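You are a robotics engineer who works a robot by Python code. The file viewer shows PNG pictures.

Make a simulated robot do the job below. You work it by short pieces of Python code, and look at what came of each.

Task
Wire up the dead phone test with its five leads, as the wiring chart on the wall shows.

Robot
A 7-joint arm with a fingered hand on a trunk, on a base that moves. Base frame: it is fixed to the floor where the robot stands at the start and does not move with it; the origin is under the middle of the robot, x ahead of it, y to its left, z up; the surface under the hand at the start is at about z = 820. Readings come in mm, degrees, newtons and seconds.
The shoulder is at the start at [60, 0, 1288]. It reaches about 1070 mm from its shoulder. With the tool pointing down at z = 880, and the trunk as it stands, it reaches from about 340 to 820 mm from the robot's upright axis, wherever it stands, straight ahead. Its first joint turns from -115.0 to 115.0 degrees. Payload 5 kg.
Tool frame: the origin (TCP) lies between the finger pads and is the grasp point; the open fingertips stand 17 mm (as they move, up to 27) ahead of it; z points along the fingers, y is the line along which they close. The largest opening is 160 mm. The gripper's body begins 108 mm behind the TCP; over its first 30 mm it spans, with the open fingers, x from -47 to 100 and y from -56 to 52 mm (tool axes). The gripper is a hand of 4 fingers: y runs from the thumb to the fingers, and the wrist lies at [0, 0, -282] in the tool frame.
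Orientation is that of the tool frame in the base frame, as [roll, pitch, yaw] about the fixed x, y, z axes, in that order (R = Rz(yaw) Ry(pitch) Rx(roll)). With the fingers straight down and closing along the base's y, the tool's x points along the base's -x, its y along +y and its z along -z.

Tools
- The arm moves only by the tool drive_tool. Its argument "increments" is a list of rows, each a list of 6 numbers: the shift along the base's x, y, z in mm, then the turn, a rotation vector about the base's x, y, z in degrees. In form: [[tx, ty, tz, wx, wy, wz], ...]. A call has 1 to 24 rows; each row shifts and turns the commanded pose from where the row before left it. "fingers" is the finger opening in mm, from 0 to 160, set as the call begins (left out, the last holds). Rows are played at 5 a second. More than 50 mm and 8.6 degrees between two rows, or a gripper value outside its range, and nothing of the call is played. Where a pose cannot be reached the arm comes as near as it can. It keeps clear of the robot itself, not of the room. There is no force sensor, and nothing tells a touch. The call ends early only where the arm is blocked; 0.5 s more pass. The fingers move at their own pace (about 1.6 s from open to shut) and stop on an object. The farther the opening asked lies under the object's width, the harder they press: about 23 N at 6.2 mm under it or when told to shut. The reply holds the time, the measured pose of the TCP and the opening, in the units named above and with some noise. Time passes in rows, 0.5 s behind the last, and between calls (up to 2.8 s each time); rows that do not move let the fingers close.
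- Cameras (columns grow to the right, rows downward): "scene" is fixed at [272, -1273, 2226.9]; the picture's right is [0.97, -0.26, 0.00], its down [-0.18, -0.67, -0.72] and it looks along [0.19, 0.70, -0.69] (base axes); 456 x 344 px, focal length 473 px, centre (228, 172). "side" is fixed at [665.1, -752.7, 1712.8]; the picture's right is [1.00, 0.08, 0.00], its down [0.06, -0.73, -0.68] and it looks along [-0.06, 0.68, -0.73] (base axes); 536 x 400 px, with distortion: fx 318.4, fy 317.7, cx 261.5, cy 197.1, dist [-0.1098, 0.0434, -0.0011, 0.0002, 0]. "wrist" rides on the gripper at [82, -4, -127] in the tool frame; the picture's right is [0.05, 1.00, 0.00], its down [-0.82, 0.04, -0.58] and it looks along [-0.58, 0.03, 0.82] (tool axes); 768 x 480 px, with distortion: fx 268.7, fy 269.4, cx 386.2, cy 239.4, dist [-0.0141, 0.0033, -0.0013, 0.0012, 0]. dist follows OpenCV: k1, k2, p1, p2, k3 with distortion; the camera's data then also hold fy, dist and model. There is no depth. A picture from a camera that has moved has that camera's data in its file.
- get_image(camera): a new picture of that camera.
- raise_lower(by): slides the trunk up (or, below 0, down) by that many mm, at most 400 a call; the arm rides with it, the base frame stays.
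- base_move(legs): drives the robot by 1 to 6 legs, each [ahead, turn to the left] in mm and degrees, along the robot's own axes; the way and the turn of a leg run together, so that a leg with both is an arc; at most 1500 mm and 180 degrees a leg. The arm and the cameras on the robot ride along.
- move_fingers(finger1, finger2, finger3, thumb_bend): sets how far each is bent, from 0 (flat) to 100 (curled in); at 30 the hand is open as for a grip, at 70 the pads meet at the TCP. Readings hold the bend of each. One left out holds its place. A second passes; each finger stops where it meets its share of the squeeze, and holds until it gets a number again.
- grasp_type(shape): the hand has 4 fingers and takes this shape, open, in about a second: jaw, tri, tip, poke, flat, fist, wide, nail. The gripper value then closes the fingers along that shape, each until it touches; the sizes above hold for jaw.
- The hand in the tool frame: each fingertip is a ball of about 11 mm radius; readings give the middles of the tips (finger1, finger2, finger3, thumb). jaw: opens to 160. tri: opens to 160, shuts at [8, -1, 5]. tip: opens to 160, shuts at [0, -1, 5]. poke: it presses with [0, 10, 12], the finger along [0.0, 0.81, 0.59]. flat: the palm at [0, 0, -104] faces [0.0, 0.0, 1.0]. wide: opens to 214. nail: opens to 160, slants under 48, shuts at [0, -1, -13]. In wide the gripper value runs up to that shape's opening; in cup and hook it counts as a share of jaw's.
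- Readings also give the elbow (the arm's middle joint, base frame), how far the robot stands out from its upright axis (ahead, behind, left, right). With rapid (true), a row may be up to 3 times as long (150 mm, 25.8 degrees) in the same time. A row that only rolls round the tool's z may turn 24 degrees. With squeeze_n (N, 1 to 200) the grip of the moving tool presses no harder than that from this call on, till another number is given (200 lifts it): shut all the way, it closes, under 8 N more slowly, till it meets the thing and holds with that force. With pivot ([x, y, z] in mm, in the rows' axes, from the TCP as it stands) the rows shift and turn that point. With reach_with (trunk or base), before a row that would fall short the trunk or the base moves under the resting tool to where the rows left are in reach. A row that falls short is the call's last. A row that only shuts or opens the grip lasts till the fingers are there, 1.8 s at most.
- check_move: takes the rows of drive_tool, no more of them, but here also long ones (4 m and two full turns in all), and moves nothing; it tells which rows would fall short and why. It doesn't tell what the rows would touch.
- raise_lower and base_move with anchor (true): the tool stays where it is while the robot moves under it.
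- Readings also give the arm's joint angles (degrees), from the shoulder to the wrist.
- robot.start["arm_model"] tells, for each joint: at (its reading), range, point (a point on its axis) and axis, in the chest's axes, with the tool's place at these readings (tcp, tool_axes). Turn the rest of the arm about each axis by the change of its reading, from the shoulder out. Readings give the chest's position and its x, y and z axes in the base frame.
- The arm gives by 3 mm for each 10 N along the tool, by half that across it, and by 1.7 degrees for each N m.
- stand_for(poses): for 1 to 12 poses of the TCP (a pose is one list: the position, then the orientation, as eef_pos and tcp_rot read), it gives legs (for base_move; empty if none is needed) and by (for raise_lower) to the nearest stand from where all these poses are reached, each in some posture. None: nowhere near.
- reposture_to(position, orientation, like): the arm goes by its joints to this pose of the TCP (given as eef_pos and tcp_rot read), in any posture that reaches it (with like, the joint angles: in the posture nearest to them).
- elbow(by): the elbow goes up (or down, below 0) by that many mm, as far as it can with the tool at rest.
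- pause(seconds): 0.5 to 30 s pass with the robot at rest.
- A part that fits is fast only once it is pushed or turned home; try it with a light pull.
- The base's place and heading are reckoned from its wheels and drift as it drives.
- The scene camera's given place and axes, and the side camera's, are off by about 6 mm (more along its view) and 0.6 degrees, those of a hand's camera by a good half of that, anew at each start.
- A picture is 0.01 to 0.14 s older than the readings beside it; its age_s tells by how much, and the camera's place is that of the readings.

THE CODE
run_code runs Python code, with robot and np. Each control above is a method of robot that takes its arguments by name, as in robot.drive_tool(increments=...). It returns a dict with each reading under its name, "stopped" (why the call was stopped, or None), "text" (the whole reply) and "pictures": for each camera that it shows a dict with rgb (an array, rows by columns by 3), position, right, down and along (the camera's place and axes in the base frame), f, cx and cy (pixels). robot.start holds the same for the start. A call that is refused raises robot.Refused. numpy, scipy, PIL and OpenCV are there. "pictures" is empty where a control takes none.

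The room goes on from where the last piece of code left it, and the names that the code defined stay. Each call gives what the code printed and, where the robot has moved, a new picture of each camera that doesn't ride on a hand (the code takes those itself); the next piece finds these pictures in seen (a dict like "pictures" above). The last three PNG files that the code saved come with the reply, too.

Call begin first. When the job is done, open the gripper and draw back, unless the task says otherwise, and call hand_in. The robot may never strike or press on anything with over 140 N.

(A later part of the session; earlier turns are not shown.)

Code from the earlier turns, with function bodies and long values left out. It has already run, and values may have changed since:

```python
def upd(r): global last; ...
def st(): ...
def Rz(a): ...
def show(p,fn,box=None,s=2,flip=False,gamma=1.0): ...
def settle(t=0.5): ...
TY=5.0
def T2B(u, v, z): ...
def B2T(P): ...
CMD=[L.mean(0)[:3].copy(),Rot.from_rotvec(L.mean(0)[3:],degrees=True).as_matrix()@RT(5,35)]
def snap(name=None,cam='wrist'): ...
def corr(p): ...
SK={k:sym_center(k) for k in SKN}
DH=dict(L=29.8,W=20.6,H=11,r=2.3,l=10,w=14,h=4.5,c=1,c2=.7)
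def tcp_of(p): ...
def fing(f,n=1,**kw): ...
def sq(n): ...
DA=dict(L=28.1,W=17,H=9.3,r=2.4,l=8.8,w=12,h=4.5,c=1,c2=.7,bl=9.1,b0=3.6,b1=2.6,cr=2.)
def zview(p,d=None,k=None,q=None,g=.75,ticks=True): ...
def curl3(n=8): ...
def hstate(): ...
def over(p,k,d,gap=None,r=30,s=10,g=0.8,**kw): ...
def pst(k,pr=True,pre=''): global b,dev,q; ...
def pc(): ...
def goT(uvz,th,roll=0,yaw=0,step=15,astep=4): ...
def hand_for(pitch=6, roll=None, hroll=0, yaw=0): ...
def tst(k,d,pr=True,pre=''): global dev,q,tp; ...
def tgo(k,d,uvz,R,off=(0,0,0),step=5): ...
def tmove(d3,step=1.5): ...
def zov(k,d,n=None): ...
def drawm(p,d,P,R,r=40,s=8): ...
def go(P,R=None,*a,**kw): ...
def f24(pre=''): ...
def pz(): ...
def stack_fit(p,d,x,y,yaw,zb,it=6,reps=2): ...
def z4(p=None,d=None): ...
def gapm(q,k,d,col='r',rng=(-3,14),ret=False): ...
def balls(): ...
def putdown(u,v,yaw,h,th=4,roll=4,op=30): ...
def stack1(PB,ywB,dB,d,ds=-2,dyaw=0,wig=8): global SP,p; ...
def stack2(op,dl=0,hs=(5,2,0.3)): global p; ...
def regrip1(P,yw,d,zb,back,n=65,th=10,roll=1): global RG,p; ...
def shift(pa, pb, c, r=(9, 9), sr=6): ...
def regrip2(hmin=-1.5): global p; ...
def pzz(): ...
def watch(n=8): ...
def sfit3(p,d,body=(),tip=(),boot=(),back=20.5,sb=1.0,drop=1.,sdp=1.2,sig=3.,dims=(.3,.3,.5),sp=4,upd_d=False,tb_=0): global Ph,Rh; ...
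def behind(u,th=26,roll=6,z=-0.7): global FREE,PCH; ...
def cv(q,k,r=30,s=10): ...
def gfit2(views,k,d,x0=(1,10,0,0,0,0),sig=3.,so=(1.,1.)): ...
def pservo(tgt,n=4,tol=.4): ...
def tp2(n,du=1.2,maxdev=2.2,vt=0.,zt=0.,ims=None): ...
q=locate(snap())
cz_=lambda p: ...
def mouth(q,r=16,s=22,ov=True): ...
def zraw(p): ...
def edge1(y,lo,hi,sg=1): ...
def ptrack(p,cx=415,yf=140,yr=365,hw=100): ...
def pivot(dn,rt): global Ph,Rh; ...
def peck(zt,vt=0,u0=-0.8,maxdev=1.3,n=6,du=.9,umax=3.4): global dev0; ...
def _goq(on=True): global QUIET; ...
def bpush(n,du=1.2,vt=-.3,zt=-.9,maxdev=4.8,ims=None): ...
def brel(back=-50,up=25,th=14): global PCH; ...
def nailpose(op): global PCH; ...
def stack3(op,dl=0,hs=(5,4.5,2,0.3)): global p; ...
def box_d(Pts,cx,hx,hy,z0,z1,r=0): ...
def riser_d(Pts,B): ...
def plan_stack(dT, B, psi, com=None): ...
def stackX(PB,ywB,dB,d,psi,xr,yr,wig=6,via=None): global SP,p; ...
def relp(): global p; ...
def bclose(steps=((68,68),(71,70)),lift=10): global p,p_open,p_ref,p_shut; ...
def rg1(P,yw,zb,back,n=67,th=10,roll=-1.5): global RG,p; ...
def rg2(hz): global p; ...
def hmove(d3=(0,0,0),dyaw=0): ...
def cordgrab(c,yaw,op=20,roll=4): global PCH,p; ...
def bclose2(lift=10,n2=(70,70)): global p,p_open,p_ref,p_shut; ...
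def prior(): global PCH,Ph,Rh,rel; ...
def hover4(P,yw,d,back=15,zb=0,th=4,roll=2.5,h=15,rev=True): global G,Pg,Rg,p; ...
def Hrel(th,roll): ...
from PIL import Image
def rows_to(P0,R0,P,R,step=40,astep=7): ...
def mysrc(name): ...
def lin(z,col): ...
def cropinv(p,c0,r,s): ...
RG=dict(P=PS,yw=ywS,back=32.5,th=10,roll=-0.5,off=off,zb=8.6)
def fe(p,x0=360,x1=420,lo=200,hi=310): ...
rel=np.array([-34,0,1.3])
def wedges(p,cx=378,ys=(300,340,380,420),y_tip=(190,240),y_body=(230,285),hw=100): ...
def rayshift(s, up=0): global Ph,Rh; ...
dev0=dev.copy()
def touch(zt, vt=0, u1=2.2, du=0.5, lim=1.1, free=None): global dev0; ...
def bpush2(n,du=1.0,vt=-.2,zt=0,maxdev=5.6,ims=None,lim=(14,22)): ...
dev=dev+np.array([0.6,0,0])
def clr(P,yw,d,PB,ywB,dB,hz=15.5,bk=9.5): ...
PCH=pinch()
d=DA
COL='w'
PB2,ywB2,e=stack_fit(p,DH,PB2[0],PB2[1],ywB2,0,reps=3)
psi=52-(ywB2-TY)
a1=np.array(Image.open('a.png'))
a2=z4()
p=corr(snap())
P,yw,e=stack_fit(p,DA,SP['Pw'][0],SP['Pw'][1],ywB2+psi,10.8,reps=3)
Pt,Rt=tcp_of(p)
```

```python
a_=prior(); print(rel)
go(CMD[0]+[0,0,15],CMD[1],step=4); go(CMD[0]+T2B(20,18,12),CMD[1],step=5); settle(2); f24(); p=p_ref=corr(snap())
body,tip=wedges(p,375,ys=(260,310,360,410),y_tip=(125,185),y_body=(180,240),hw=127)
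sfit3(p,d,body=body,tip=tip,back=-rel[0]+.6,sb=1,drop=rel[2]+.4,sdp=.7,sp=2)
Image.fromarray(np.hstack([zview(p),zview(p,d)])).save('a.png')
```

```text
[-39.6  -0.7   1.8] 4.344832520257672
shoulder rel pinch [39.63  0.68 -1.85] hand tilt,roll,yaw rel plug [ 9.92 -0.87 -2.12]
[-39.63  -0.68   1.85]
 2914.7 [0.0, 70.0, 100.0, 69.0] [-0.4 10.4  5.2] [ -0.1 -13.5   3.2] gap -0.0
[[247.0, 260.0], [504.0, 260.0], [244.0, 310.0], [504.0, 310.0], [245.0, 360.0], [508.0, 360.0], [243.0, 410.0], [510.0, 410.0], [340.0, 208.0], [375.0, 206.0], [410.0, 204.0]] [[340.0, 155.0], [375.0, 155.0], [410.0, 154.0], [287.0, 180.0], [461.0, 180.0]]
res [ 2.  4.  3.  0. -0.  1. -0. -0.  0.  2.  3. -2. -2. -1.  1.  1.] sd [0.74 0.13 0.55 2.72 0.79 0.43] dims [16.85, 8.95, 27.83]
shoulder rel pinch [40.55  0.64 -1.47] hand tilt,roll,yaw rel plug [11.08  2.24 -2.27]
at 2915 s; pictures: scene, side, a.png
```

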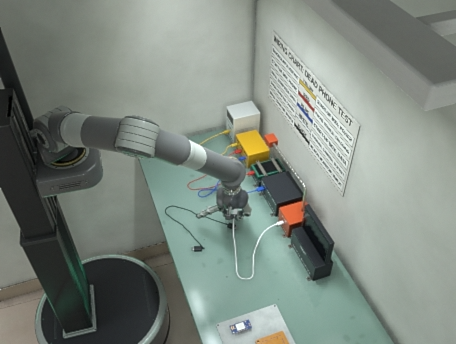

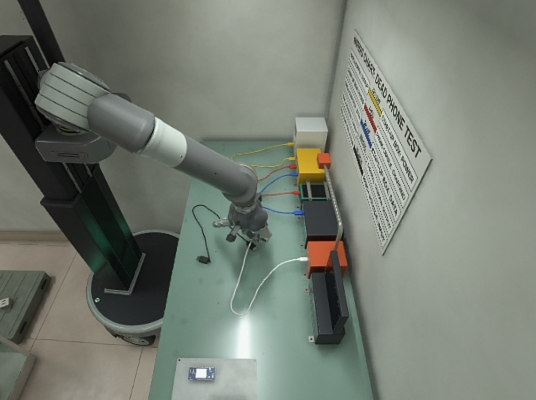

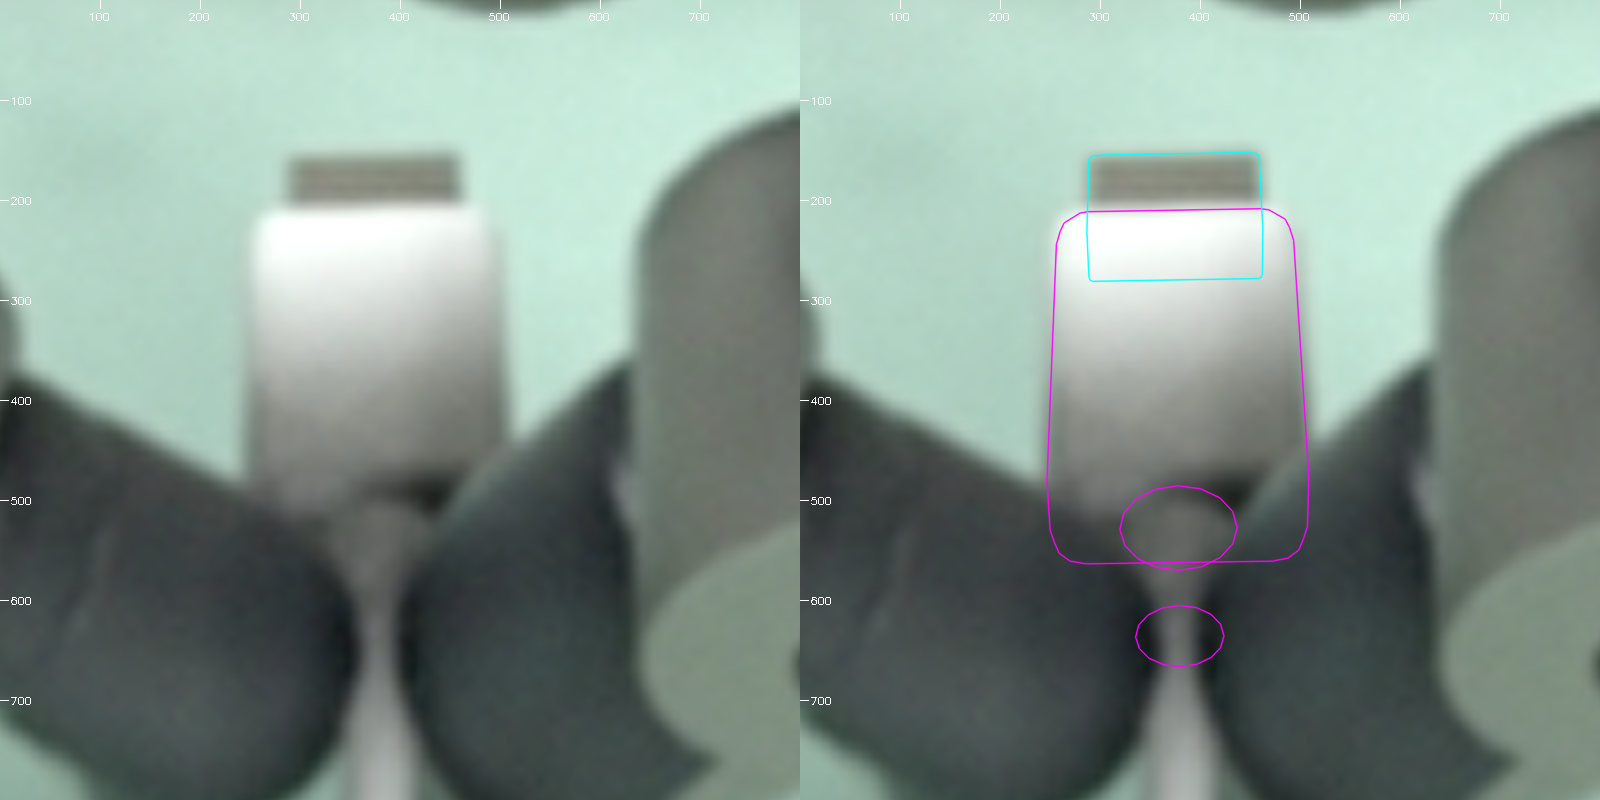

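```python
rayshift(-.6,1.3); hstate(); k='cam'
TK=dict(cx=376,yf=225,yr=480,hw=127); T0=ptrack(p_ref,**TK); print(T0)
goT((610,-175,876),10,-1.5,28,step=8,astep=3); goT((650,-146,878),10,-1,0,step=8,astep=3); settle(); f24()
RI=hand_for(pitch=0.5,roll=0); tgo(k,d,[-32,0,6],RI,step=8); tgo(k,d,[-22,0,0],RI); tst(k,d); st()
print(ptrack(q,**TK)-T0)
Image.fromarray(zov(k,d)).save('a.png'); show(q,'w.png',None,2,True)
```

```text
shoulder rel pinch [40.04  0.64 -2.02] hand tilt,roll,yaw rel plug [ 9.78  2.19 -2.32]
[368.6 227.2 205.9 470.1]
 2920.1 [0.0, 70.0, 100.0, 69.0] [-0.4 10.4  5.2] [ -0.1 -13.5   3.2] gap -0.0
 tip [-23.27   1.47   3.11] dev [-1.27  1.47  3.11] rpy [ 0.4 -0.6  0.5] f3 41.6 n 8 [-0.4, 10.4, 5.2] [-0.1, -13.5, 3.2]
t 2922.9 pos [682.2, -82.8, 874.2] rot [177.4, 10.3, -177.4] w 128.7 J [34.0, 63.7, 33.4, 92.1, -61.5, 34.4, -74.9] elb [371.6, -183.3, 1434.4] chest [0.4, -1.2, 1294.4]
[16.6 70.4  5.3  0.1]
at 2923 s; pictures: scene, side, a.png, w.png
```

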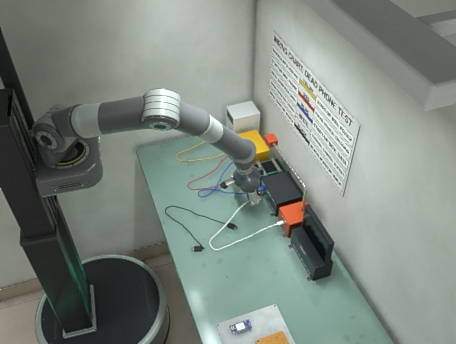

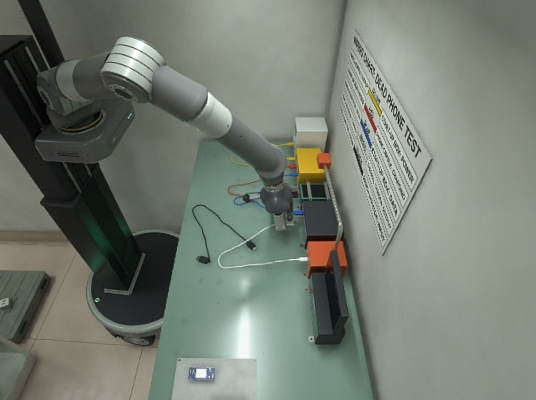

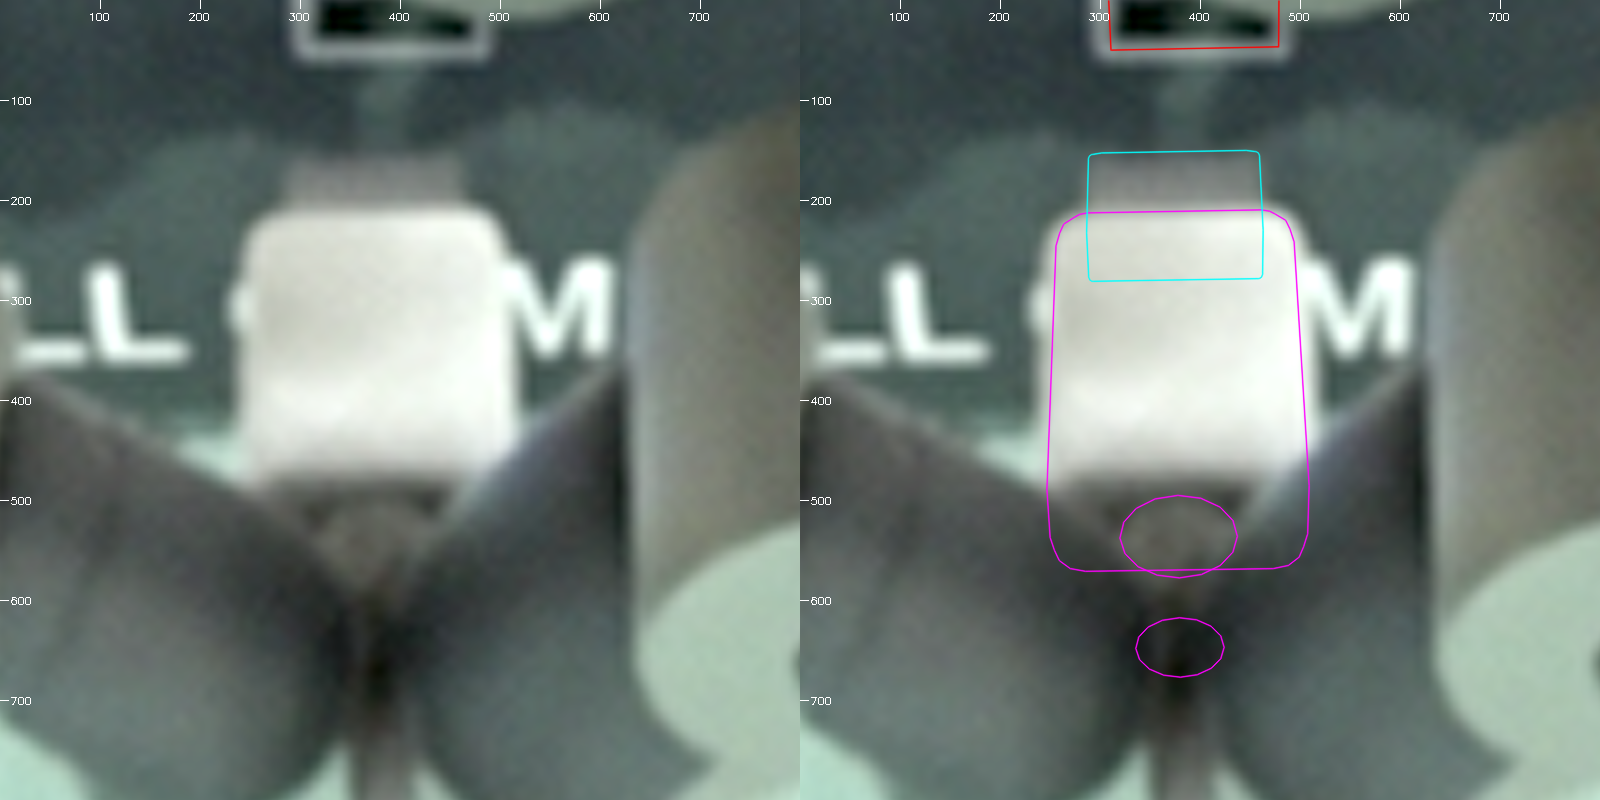

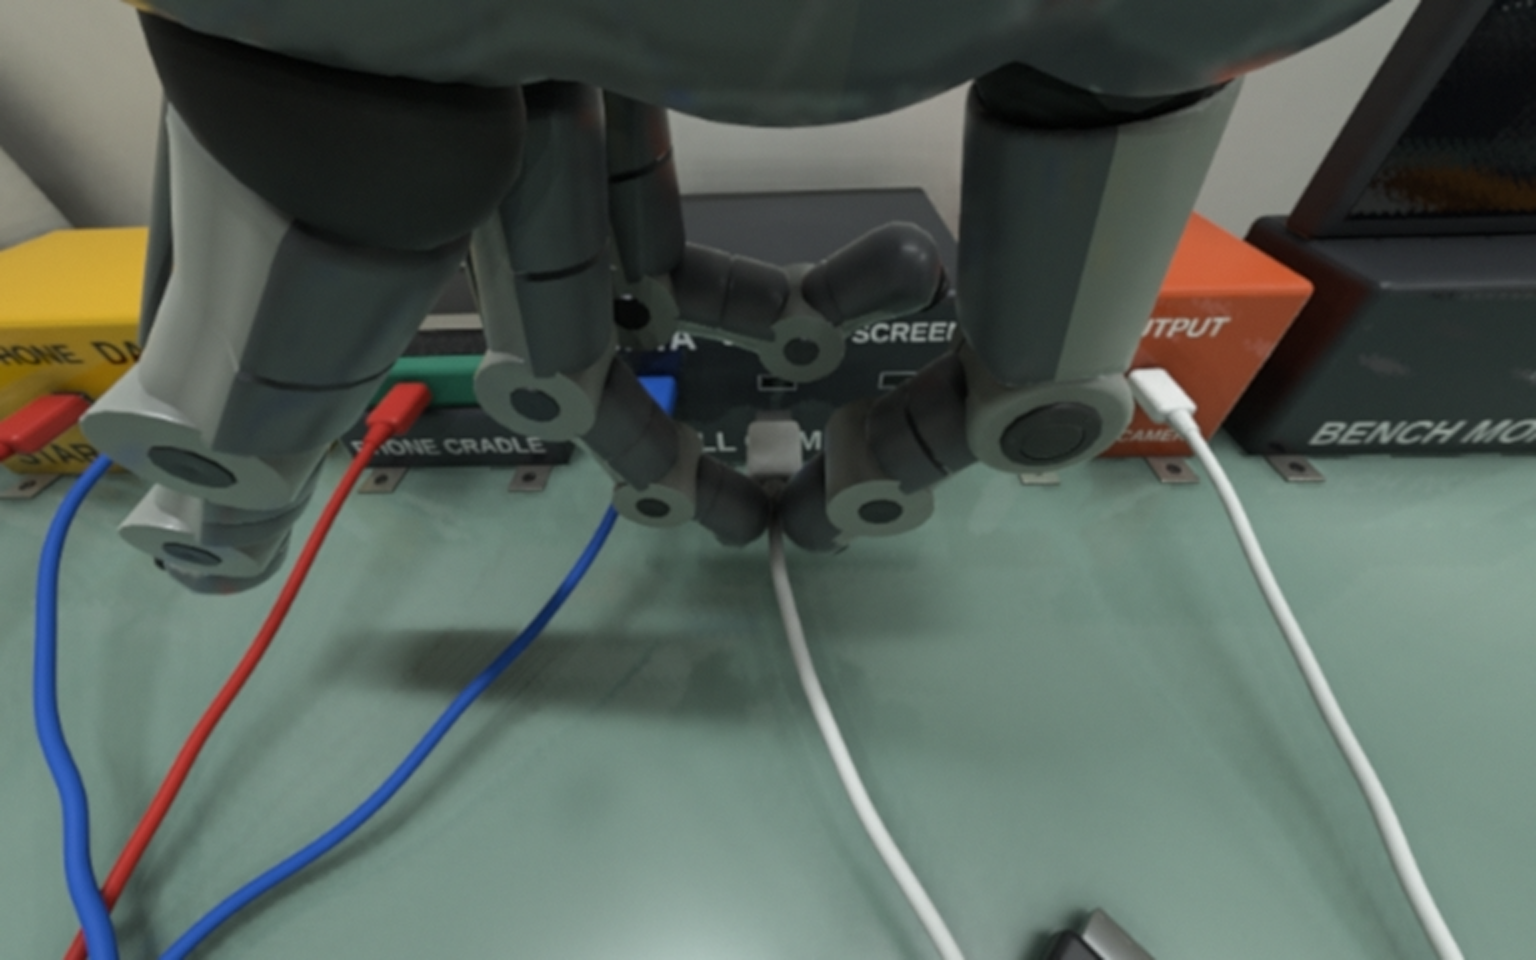

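```python
pivot(0.5,0); RI=hand_for(pitch=0.5,roll=0)
tgo(k,d,[-10,0,0.3],RI,off=dev); tst(k,d); d1=dev.copy(); tgo(k,d,[-6,0,0.3],RI,off=dev,step=2); tst(k,d); d2=dev.copy(); tgo(k,d,[-3.5,0,0.3],RI,off=(d1+d2)/2,step=2); tst(k,d)
T0=ptrack(q,**TK); print(T0); a1=mouth(q,r=20,s=17)
touch(0.3,free=(d1+d2+dev)/3,u1=3.2,lim=1.2,du=.6)
Image.fromarray(np.hstack([a1,mouth(q,r=20,s=17)])).save('a.png'); Image.fromarray(zov(k,d)).save('b.png')
```

```text
tip [-9.9  -1.02 -0.28] dev [-1.16  0.44  2.53] rpy [0.4 0.1 0.5] f3 27.9 n 8 [-0.4, 10.4, 5.2] [-0.1, -13.5, 3.2]
 tip [-6.55  0.9   0.33] dev [-1.71  1.34  2.56] rpy [ 0.4 -0.   0.5] f3 25.1 n 10 [-0.4, 10.4, 5.2] [-0.1, -13.5, 3.2]
 tip [-2.7   0.51 -0.17] dev [-0.64  1.41  2.08] rpy [0.4 0.  0.5] f3 21.4 n 11 [-0.4, 10.4, 5.2] [-0.1, -13.5, 3.2]
[375.7 265.8 211.6 468.8]
exp [-3.1   0.26  0.06] tip [-2.7   0.51 -0.17] lag -0.4 trk [ 0.1 -0.1 -0.1  0. ] gap 12.23
exp [-2.54  0.16  0.16] tip [-2.68  0.48 -0.12] lag 0.1 trk [0.2 0.  0.1 0. ] gap 12.15
exp [-1.86  0.02  0.3 ] tip [-1.47 -0.12  0.48] lag -0.4 trk [-0.2 -0.5 -0.1  0.3] gap 10.16
exp [-1.26  0.01  0.3 ] tip [-0.41 -0.45  0.26] lag -0.8 trk [-0.1 -0.1 -0.2  0. ] gap 9.4
exp [-0.66  0.    0.3 ] tip [-0.42 -0.48  0.31] lag -0.2 trk [-0.1 -0.3  0.  -0.1] gap 9.34
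exp [-0.06  0.    0.3 ] tip [-0.43 -0.48  0.29] lag 0.4 trk [ 0.  -0.2 -0.3  0. ] gap 9.36
exp [0.54 0.   0.3 ] tip [-0.43 -0.46  0.3 ] lag 1.0 trk [ 0.  -0.4  0.  -0.1] gap 9.37
exp [1.14 0.   0.3 ] tip [-0.42 -0.47  0.31] lag 1.6 trk [-0.1  0.1  0.   0.1] gap 9.36
 2932.8 [0.0, 70.0, 100.0, 69.0] [-0.4 10.4  5.2] [ -0.1 -13.5   3.2] gap -0.0
at 2933 s; pictures: scene, side, a.png, b.png
```

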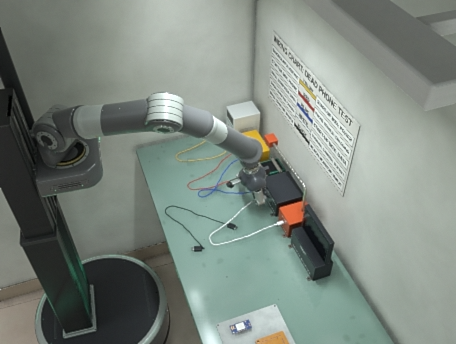

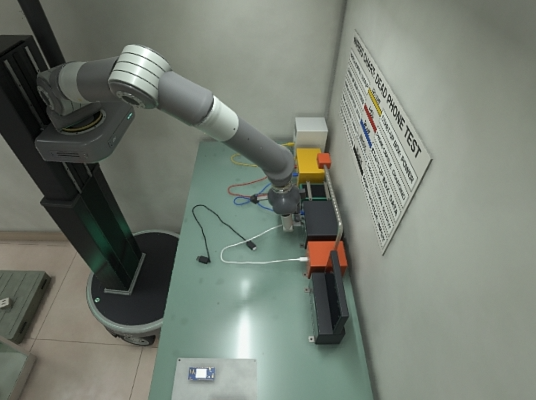

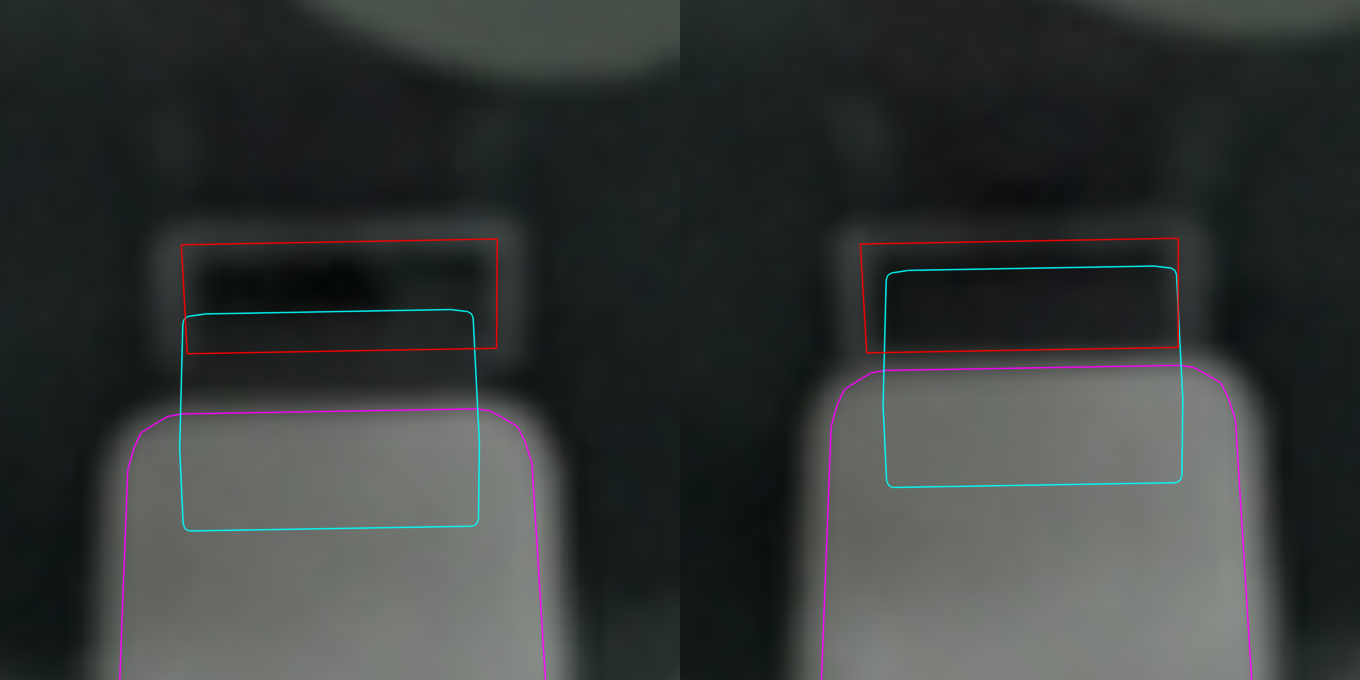

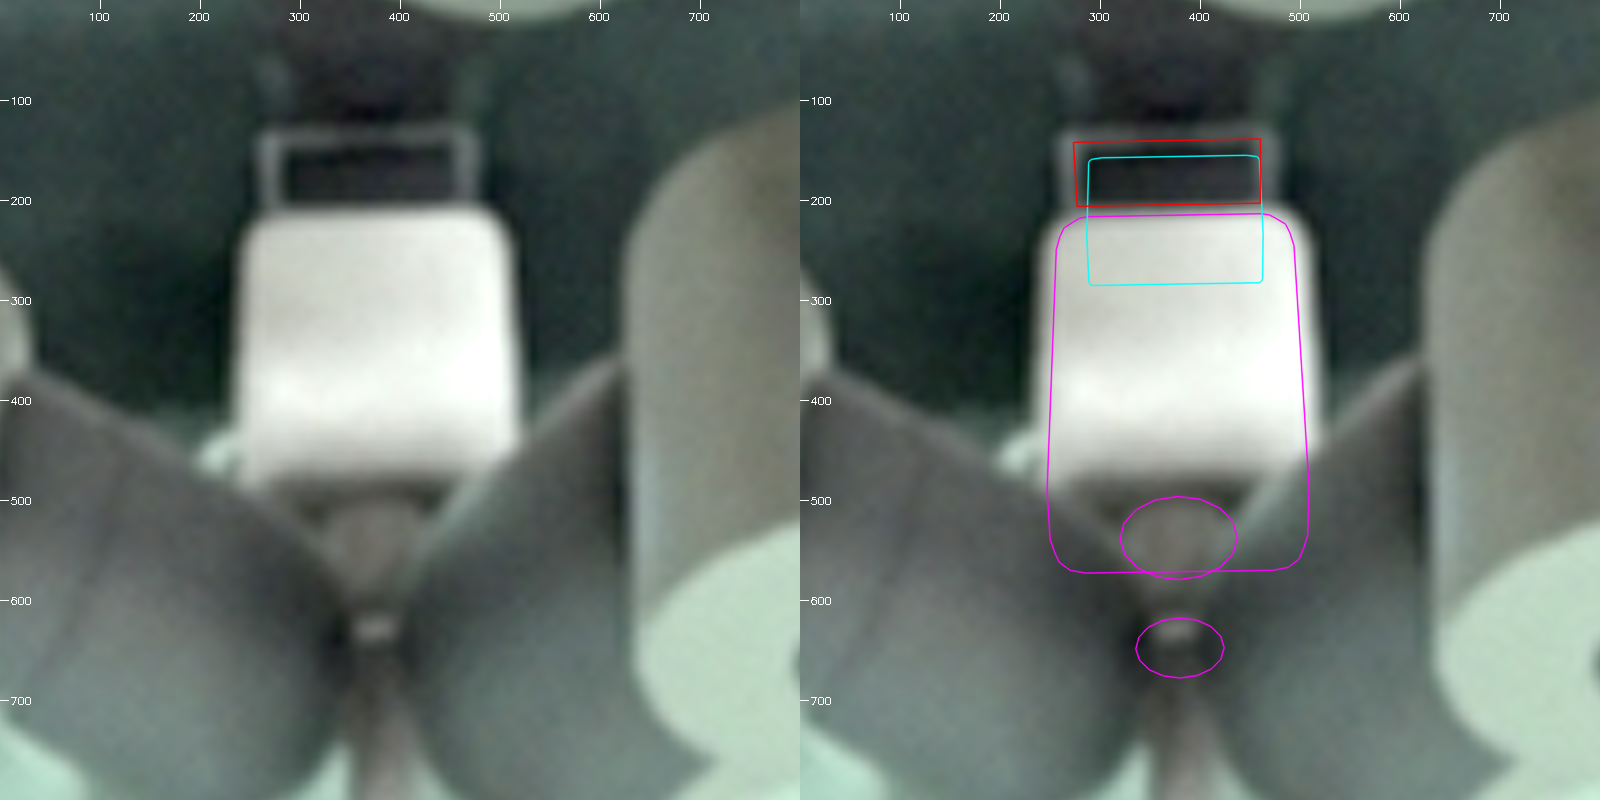

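```python
ims=[]; bpush2(4,du=.8,ims=ims,vt=0,zt=0.3,maxdev=2.9,lim=(14,22))
Image.fromarray(np.hstack(ims)).save('a.png')
```

```text
tip [ 0.94 -0.08  0.84] dev [-1.  -0.3  0.5] trk [ 7.4 -2.  12.   3.8] gap 8.63 [-0.4 10.4  5.2] [ -0.1 -13.5   3.2]
tip [ 1.57 -0.45  0.65] dev [-1.2 -0.7  0.6] trk [ 2.6 -1.1 11.7  4.4] gap 8.2 [-0.4 10.4  5.2] [ -0.1 -13.5   3.2]
tip [2.31 0.12 0.62] dev [-1.2 -0.4  0.8] trk [ 8.3 -2.  12.4  5.1] gap 7.58 [-0.4 10.4  5.2] [ -0.1 -13.5   3.2]
tip [ 2.49 -0.22  0.54] dev [-1.8 -0.7  0.9] trk [ 4.5 -0.2 12.2  5.5] gap 7.45 [-0.4 10.4  5.2] [ -0.1 -13.5   3.2]
at 2937 s; pictures: scene, side, a.png
```

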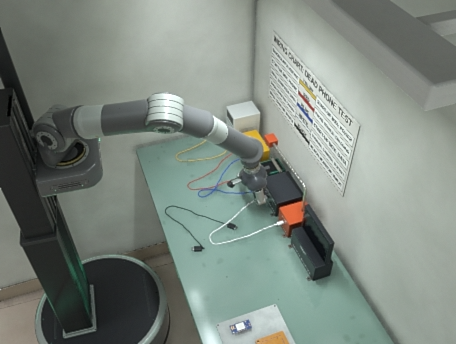

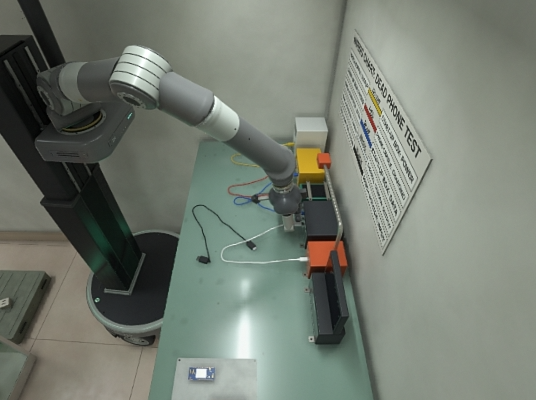

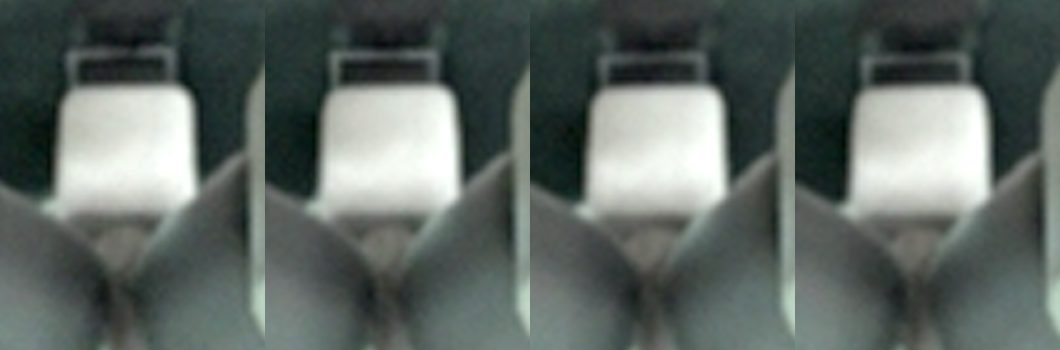

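```python
T0=ptrack(q,**TK); ims=[]; bpush2(7,du=1.0,ims=ims,vt=-.5,zt=-0.2,maxdev=5.2,lim=(14,22))
Image.fromarray(np.hstack(ims[-6:])).save('a.png')
```

```text
tip [ 3.3   0.11 -0.72] dev [-2.  -0.2 -0. ] trk [ 1.2  1.1 -9.1 -1.6] gap 7.26 [-0.4 10.4  5.2] [ -0.1 -13.5   3.2]
tip [ 3.32  0.14 -0.7 ] dev [-3.   0.1 -0.3] trk [ 1.8  0.5 -8.6 -0.9] gap 7.26 [-0.4 10.4  5.2] [ -0.1 -13.5   3.2]
tip [ 3.91 -0.88 -1.1 ] dev [-3.4 -0.5 -0.9] trk [-11.   -1.7 -10.1   0.8] gap 6.99 [-0.4 10.4  5.2] [ -0.1 -13.5   3.2]
tip [ 4.7  -1.03 -0.39] dev [-3.6 -0.9 -0.6] trk [-13.8  -1.2  -3.7   2. ] gap 6.0 [-0.4 10.4  5.2] [ -0.1 -13.5   3.2]
tip [ 5.42 -0.68 -0.1 ] dev [-3.9 -0.8 -0.4] trk [-9.8 -1.4 -0.4  6.4] gap 5.27 [-0.4 10.4  5.2] [ -0.1 -13.5   3.2]
tip [ 6.92 -0.43 -0.31] dev [-3.4 -0.7 -0.6] trk [-7.2  0.7 10.8 33.5] gap 5.21 [-0.5 11.   7.3] [  0.4 -12.8   5. ]
tip [ 6.85 -0.47 -0.32] dev [-4.5 -0.7 -0.6] trk [-7.7  0.8 11.6 35.8] gap 5.37 [-0.5 11.   7.3] [  0.4 -12.8   5. ]
at 2943 s; pictures: scene, side, a.png
```

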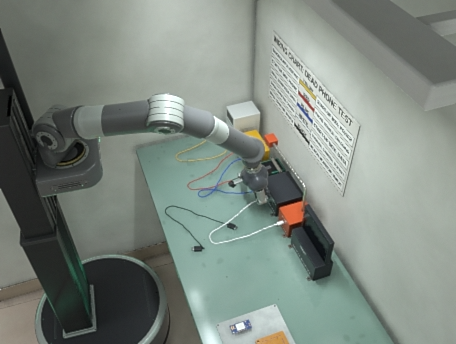

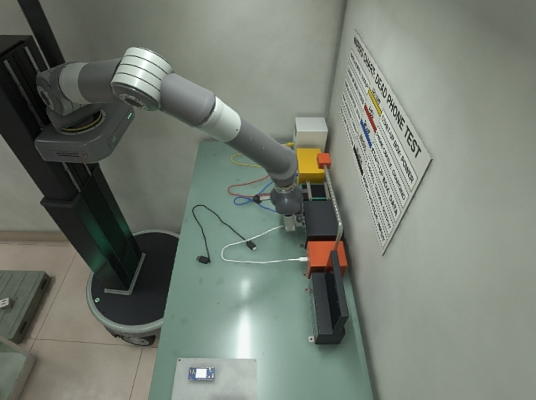

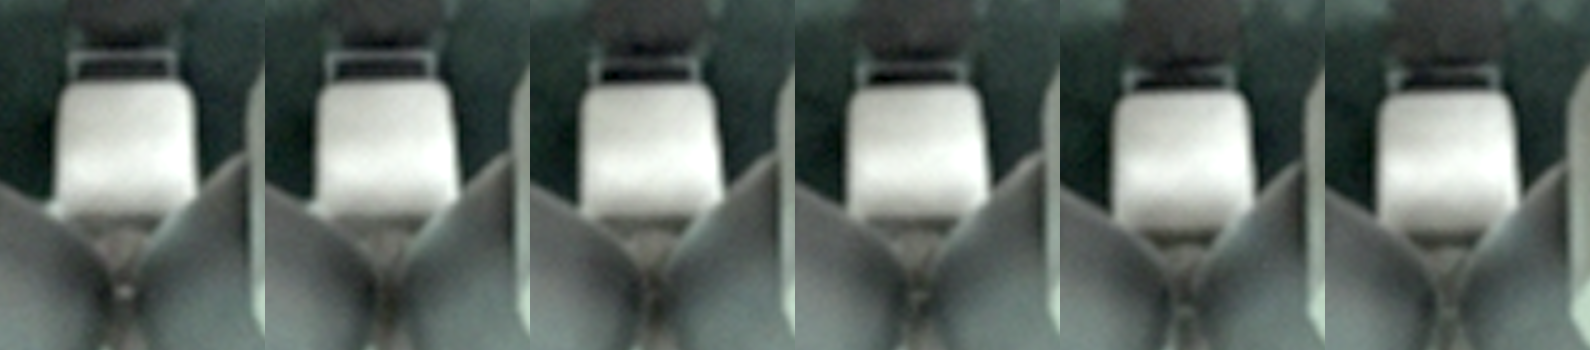

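```python
tmove([0,0.3,1.0],step=.6); tst(k,d); print(ptrack(q,**TK)-T0,gapm(q,k,d,COL))
T0=ptrack(q,**TK); ims=[]; bpush2(6,du=.9,ims=ims,vt=-.1,zt=1.0,maxdev=5.6,lim=(16,24))
Image.fromarray(np.hstack(ims[-6:])).save('a.png')
Image.fromarray(np.hstack([over(q,k,d,None,r=32,s=9),over(q,k,d,max(gapm(q,k,d,COL)-.4,0),r=32,s=9)])).save('b.png')
```

```text
tip [7.23 0.27 1.48] dev [-5.11  0.99  2.44] rpy [0.4 0.3 0.5] f3 13.7 n 9 [-0.5, 11.0, 7.3] [0.3, -13.0, 6.3]
[ 0.3 -1.5 28.4 38.7] 4.5
go err [-6.5  -0.09  2.52] [0.39 0.89 0.49]
tip [ 7.36 -0.34  0.97] dev [-4.9 -0.6 -0.1] trk [-6.1  1.3 -3.3  0.3] gap 4.65 [-0.5 11.   7.3] [  0.4 -12.7   6.2]
go err [-7.28 -0.29  2.7 ] [0.39 0.89 0.49]
tip [ 7.87 -0.33  0.53] dev [-5.3 -0.7 -0.6] trk [-5.9  1.7 -5.5  1. ] gap 4.41 [-0.5 11.   7.3] [  0.4 -12.7   6.2]
tip [10.19  0.33  1.71] dev [-3.9 -0.2  0.4] trk [-0.2 -0.6  0.4  1.2] gap 1.32 [-0.5 11.   7.3] [  0.4 -12.7   6.2]
tip [10.83  0.27  0.87] dev [-4.1 -0.1 -0.1] trk [-1.4 -0.2 -6.4  0.8] gap 0.97 [-0.5 11.   7.2] [  0.4 -12.7   6.2]
tip [11.32 -0.19  0.53] dev [-4.5 -0.3 -0.5] trk [-5.4  0.  -9.8  1.2] gap 0.56 [-0.6 12.1  8.2] [  0.4 -12.7   6.2]
tip [11.44 -0.43  1.14] dev [-5.3 -0.6 -0.1] trk [-9.1  0.2 -1.7  1.9] gap 0.52 [-0.6 12.1  8.2] [  0.4 -12.7   6.2]
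at 2950 s; pictures: scene, side, a.png, b.png
```

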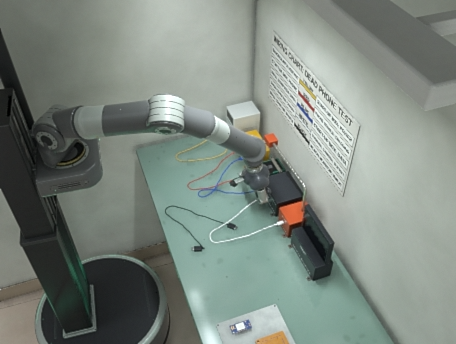

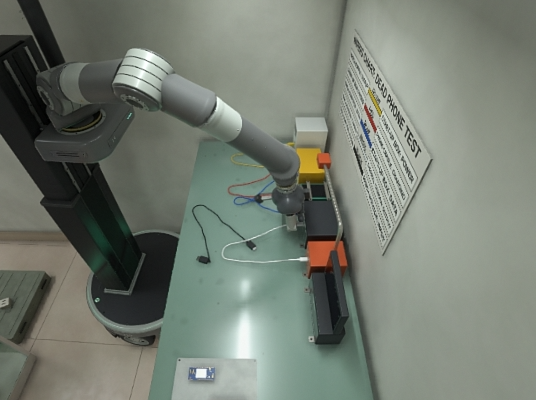

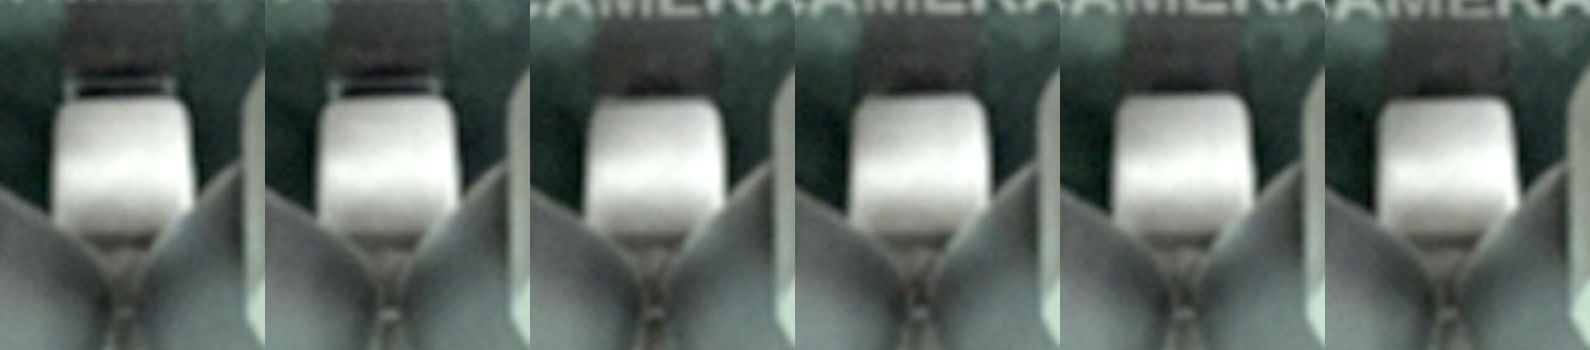

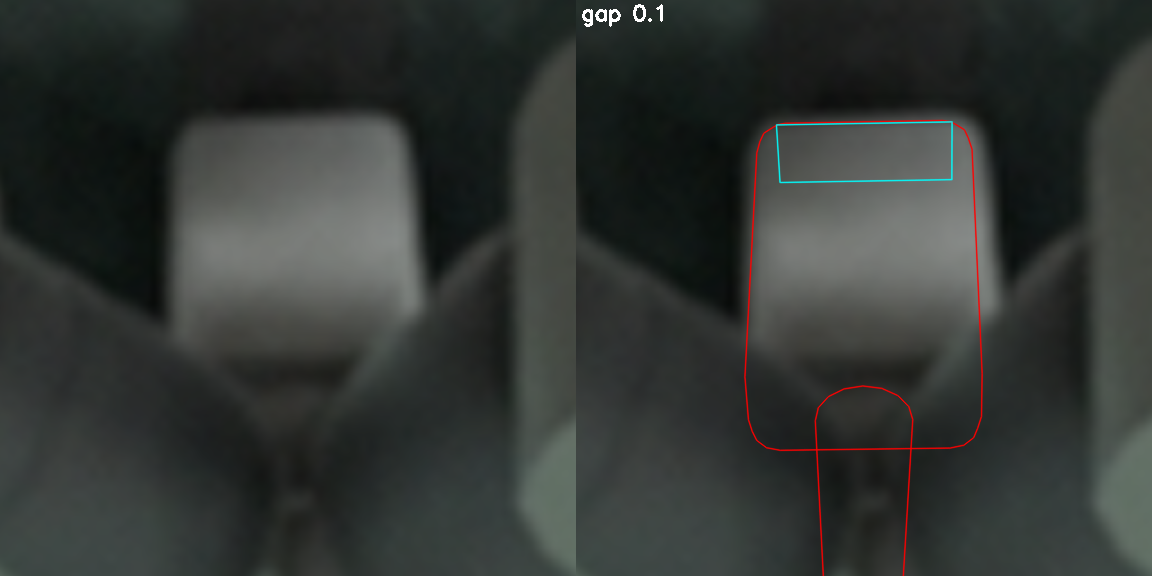

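```python
T0=ptrack(q,**TK); ims=[]; bpush2(3,du=.6,ims=ims,vt=.3,zt=1.0,maxdev=6.2,lim=(16,24)); tst(k,d)
Image.fromarray(np.hstack([over(q,k,d,None,r=32,s=9),over(q,k,d,0,r=32,s=9)])).save('b.png')
```

```text
tip [11.7   0.09  0.62] dev [-5.6 -0.5 -0.6] trk [ 5.3 -0.2 -4.1  0.3] gap 0.46 [-0.6 12.1  8.2] [  0.4 -12.7   6.2]
tip [12.44  0.13  0.91] dev [-5.5 -0.5 -0.5] trk [ 5.3 -0.5  1.2 -7.6] gap -0.07 [-0.2 11.7  5.3] [  0.4 -13.    3.5]
go err [-6.24  0.02  2.65] [0.29 0.98 0.37]
tip [12.56  0.02  0.92] dev [-6.  -0.7 -0.5] trk [ 3.6  0.9  2.2 -6.8] gap -0.12 [-0.2 11.7  5.3] [  0.4 -13.    3.5]
 tip [12.56  0.02  0.92] dev [-6.98  0.48  1.75] rpy [0.4 0.4 0.4] f3 9.4 n 9 [-0.2, 11.7, 5.3] [0.4, -13.0, 3.5]
at 2953 s; pictures: scene, side, b.png
```

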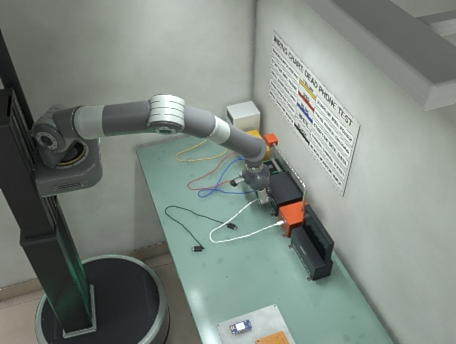

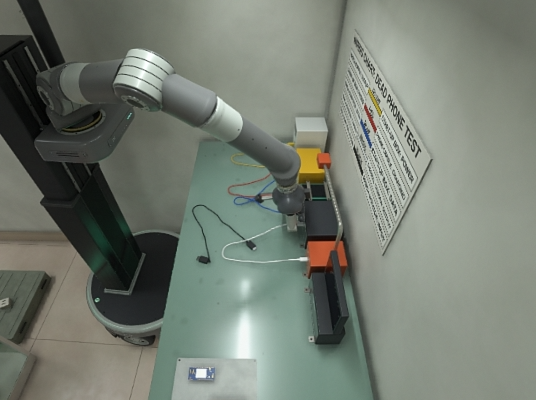

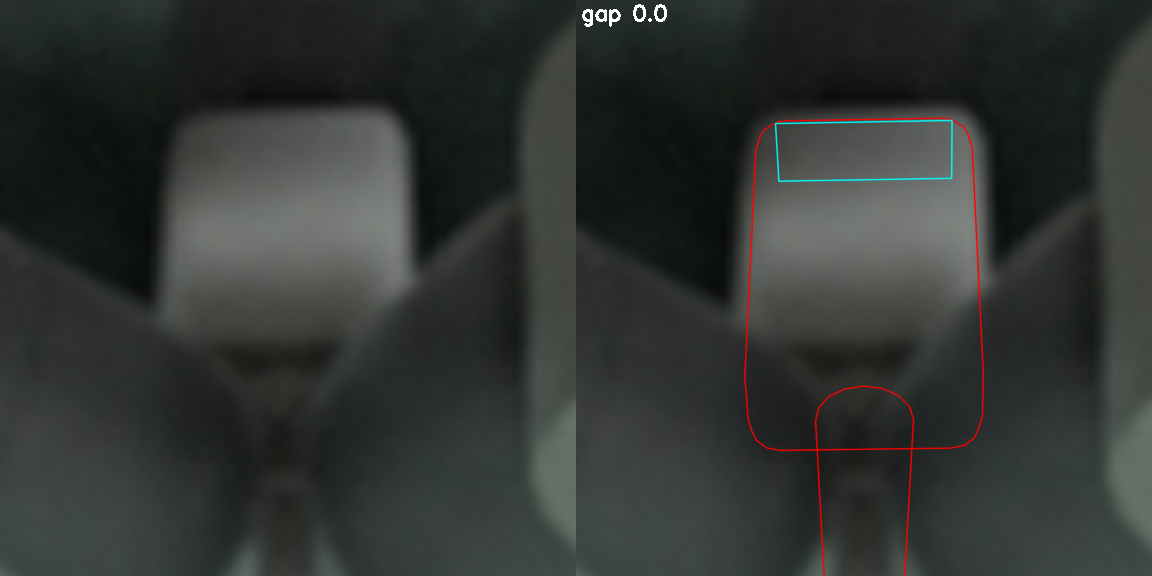

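```python
def brel2(n=64,up=25):
    global PCH
    tmove([(dev-dev0)[0]+0.8,0,0],step=2)
    upd(robot.move_fingers(finger2=n,thumb_bend=n)); f24()
    go(CMD[0]+T2B(-4,0,0),CMD[1],step=2)
    go(CMD[0]+T2B(0,0,up),CMD[1],step=6); settle(); PCH=pc(); pst(k,pr=False); print('gap',gapm(q,k,d,COL))
    Image.fromarray(np.hstack([over(q,k,d,0,r=30,s=8),over(q,k,d,None,r=30,s=8)])).save('a.png')
brel2()
goT((720,SK[k][1],938),0,0,0); settle(); pst(k); print('gap',gapm(q,k,d,COL))
Image.fromarray(np.hstack([over(q,k,d,0,r=30,s=8),over(q,k,d,None,r=30,s=8)])).save('b.png'); show(q,'w.png',None,2,True)
```

```text
2955.7 [0.0, 64.0, 100.0, 64.0] [ 0.3 23.1  7.5] [  0.1 -25.7   5.4] gap 24.8
gap 0.35
 pinch [-26.27   1.16  75.56] dev-free [-5.11  0.83  3.18] n 4 [0.3, 23.1, 7.5] [0.1, -25.7, 5.4]
gap 0.04
at 2960 s; pictures: scene, side, a.png, b.png, w.png
```

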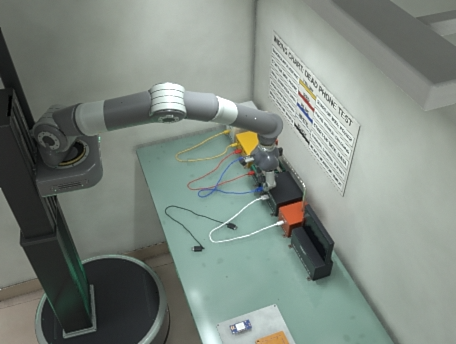

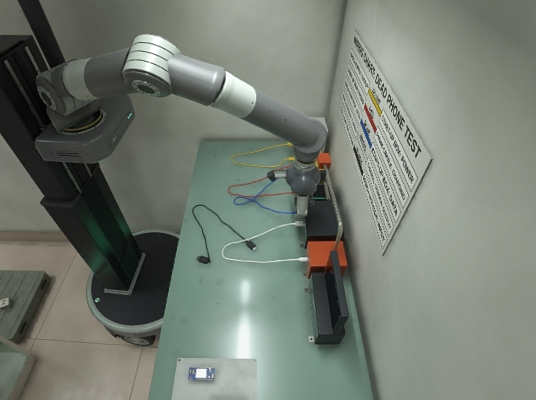

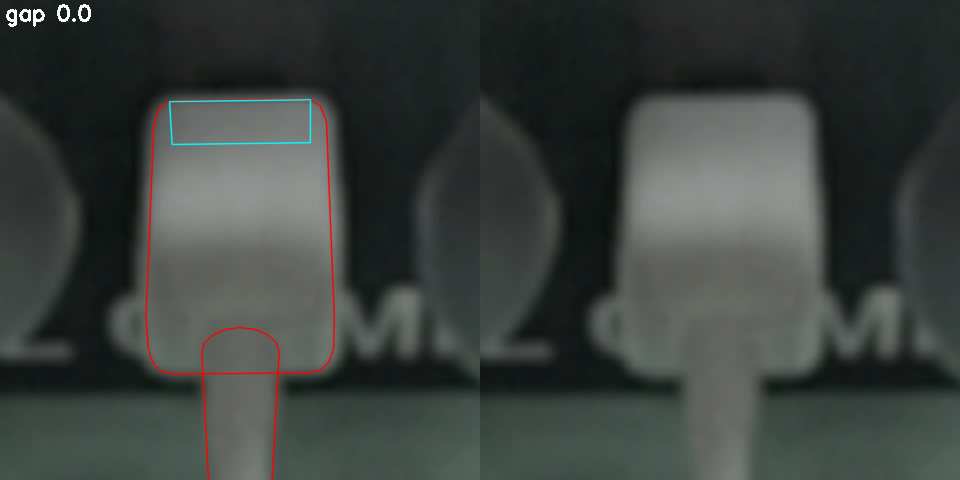

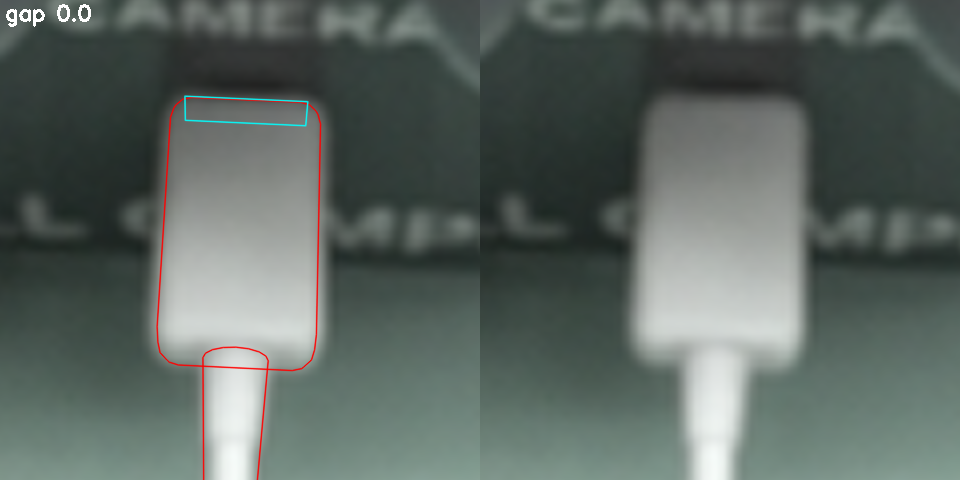

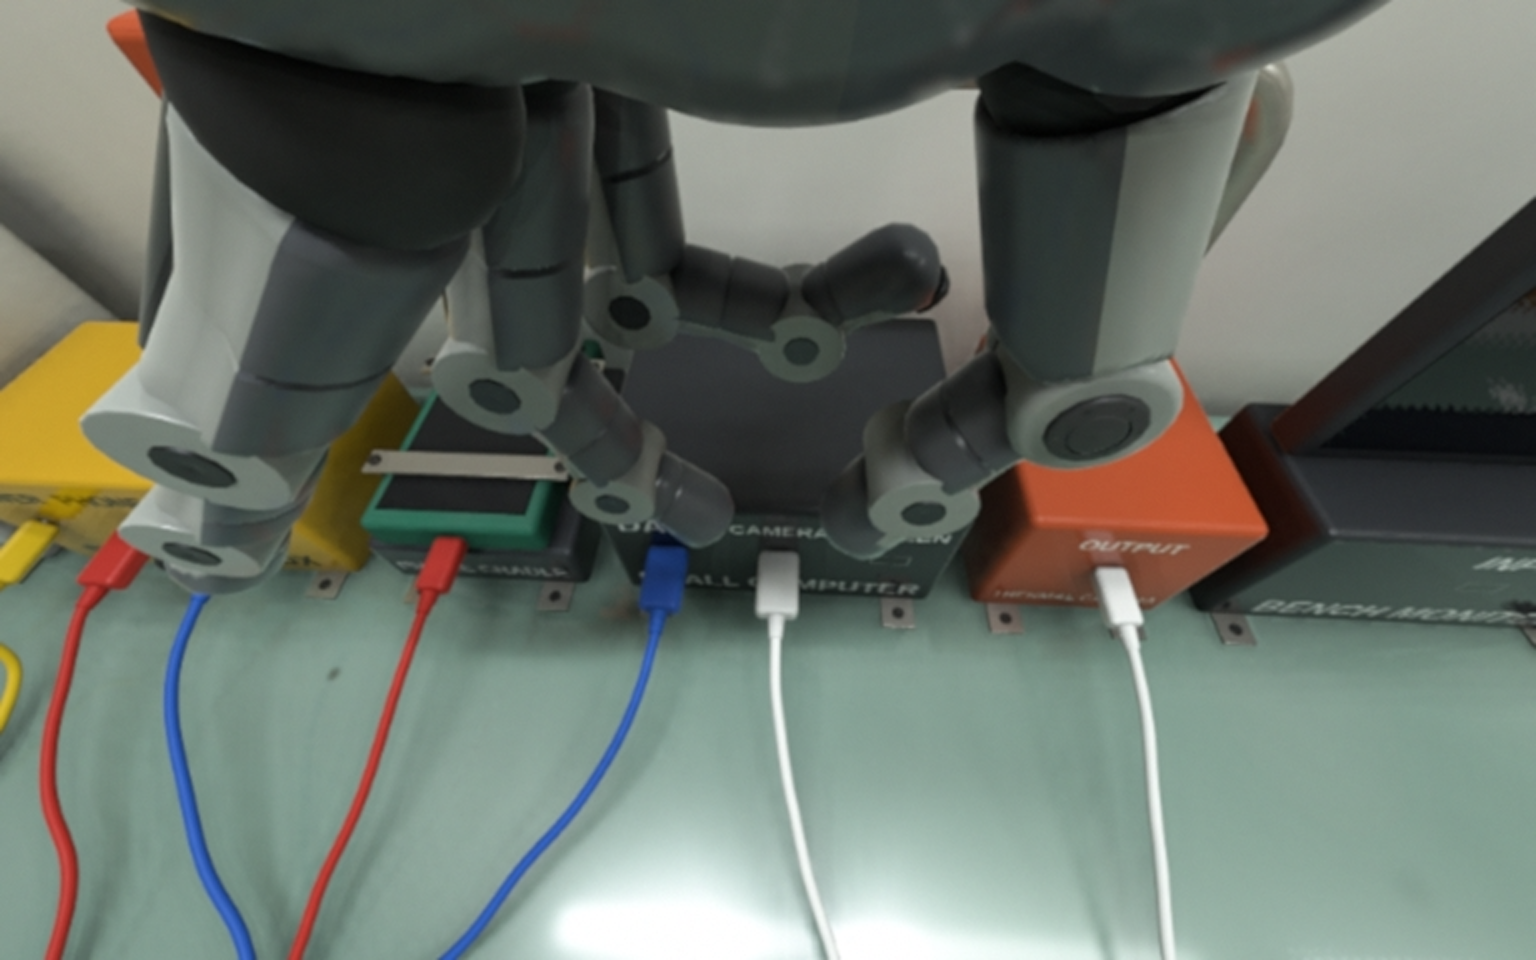

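```python
d=DH; COL='k'; ZC=np.array([378,236])
goT((600,-170,940),4,2.5,-10,step=15); nailpose(29); goT((500,-170,940),-10,0,-45,step=15); settle()
p=corr(snap()); show(p,'w.png',None,2,True); st()
s=seen['side'] if False else robot.get_image(camera='side')['pictures']['side']; show(s,'s.png',(150,130,370,350),4)
```

```text
z [610.6, -115.5, 948.7] w 29.3 [1.0, 68.0, 1.0, 53.0] [[30.2, 125.0, -14.5], [-0.3, 24.6, -11.7], [-30.3, 124.7, -15.2], [-0.3, -26.8, -14.1]]
t 2971.3 pos [510.1, -124.7, 930.3] rot [179.5, -10.2, 140.3] w 29.3 J [44.1, 50.1, 32.2, 108.7, -44.4, 47.4, -55.7] elb [302.3, -207.5, 1514.0] chest [0.5, 0.8, 1292.6]
at 2971 s; pictures: scene, side, w.png, s.png
```

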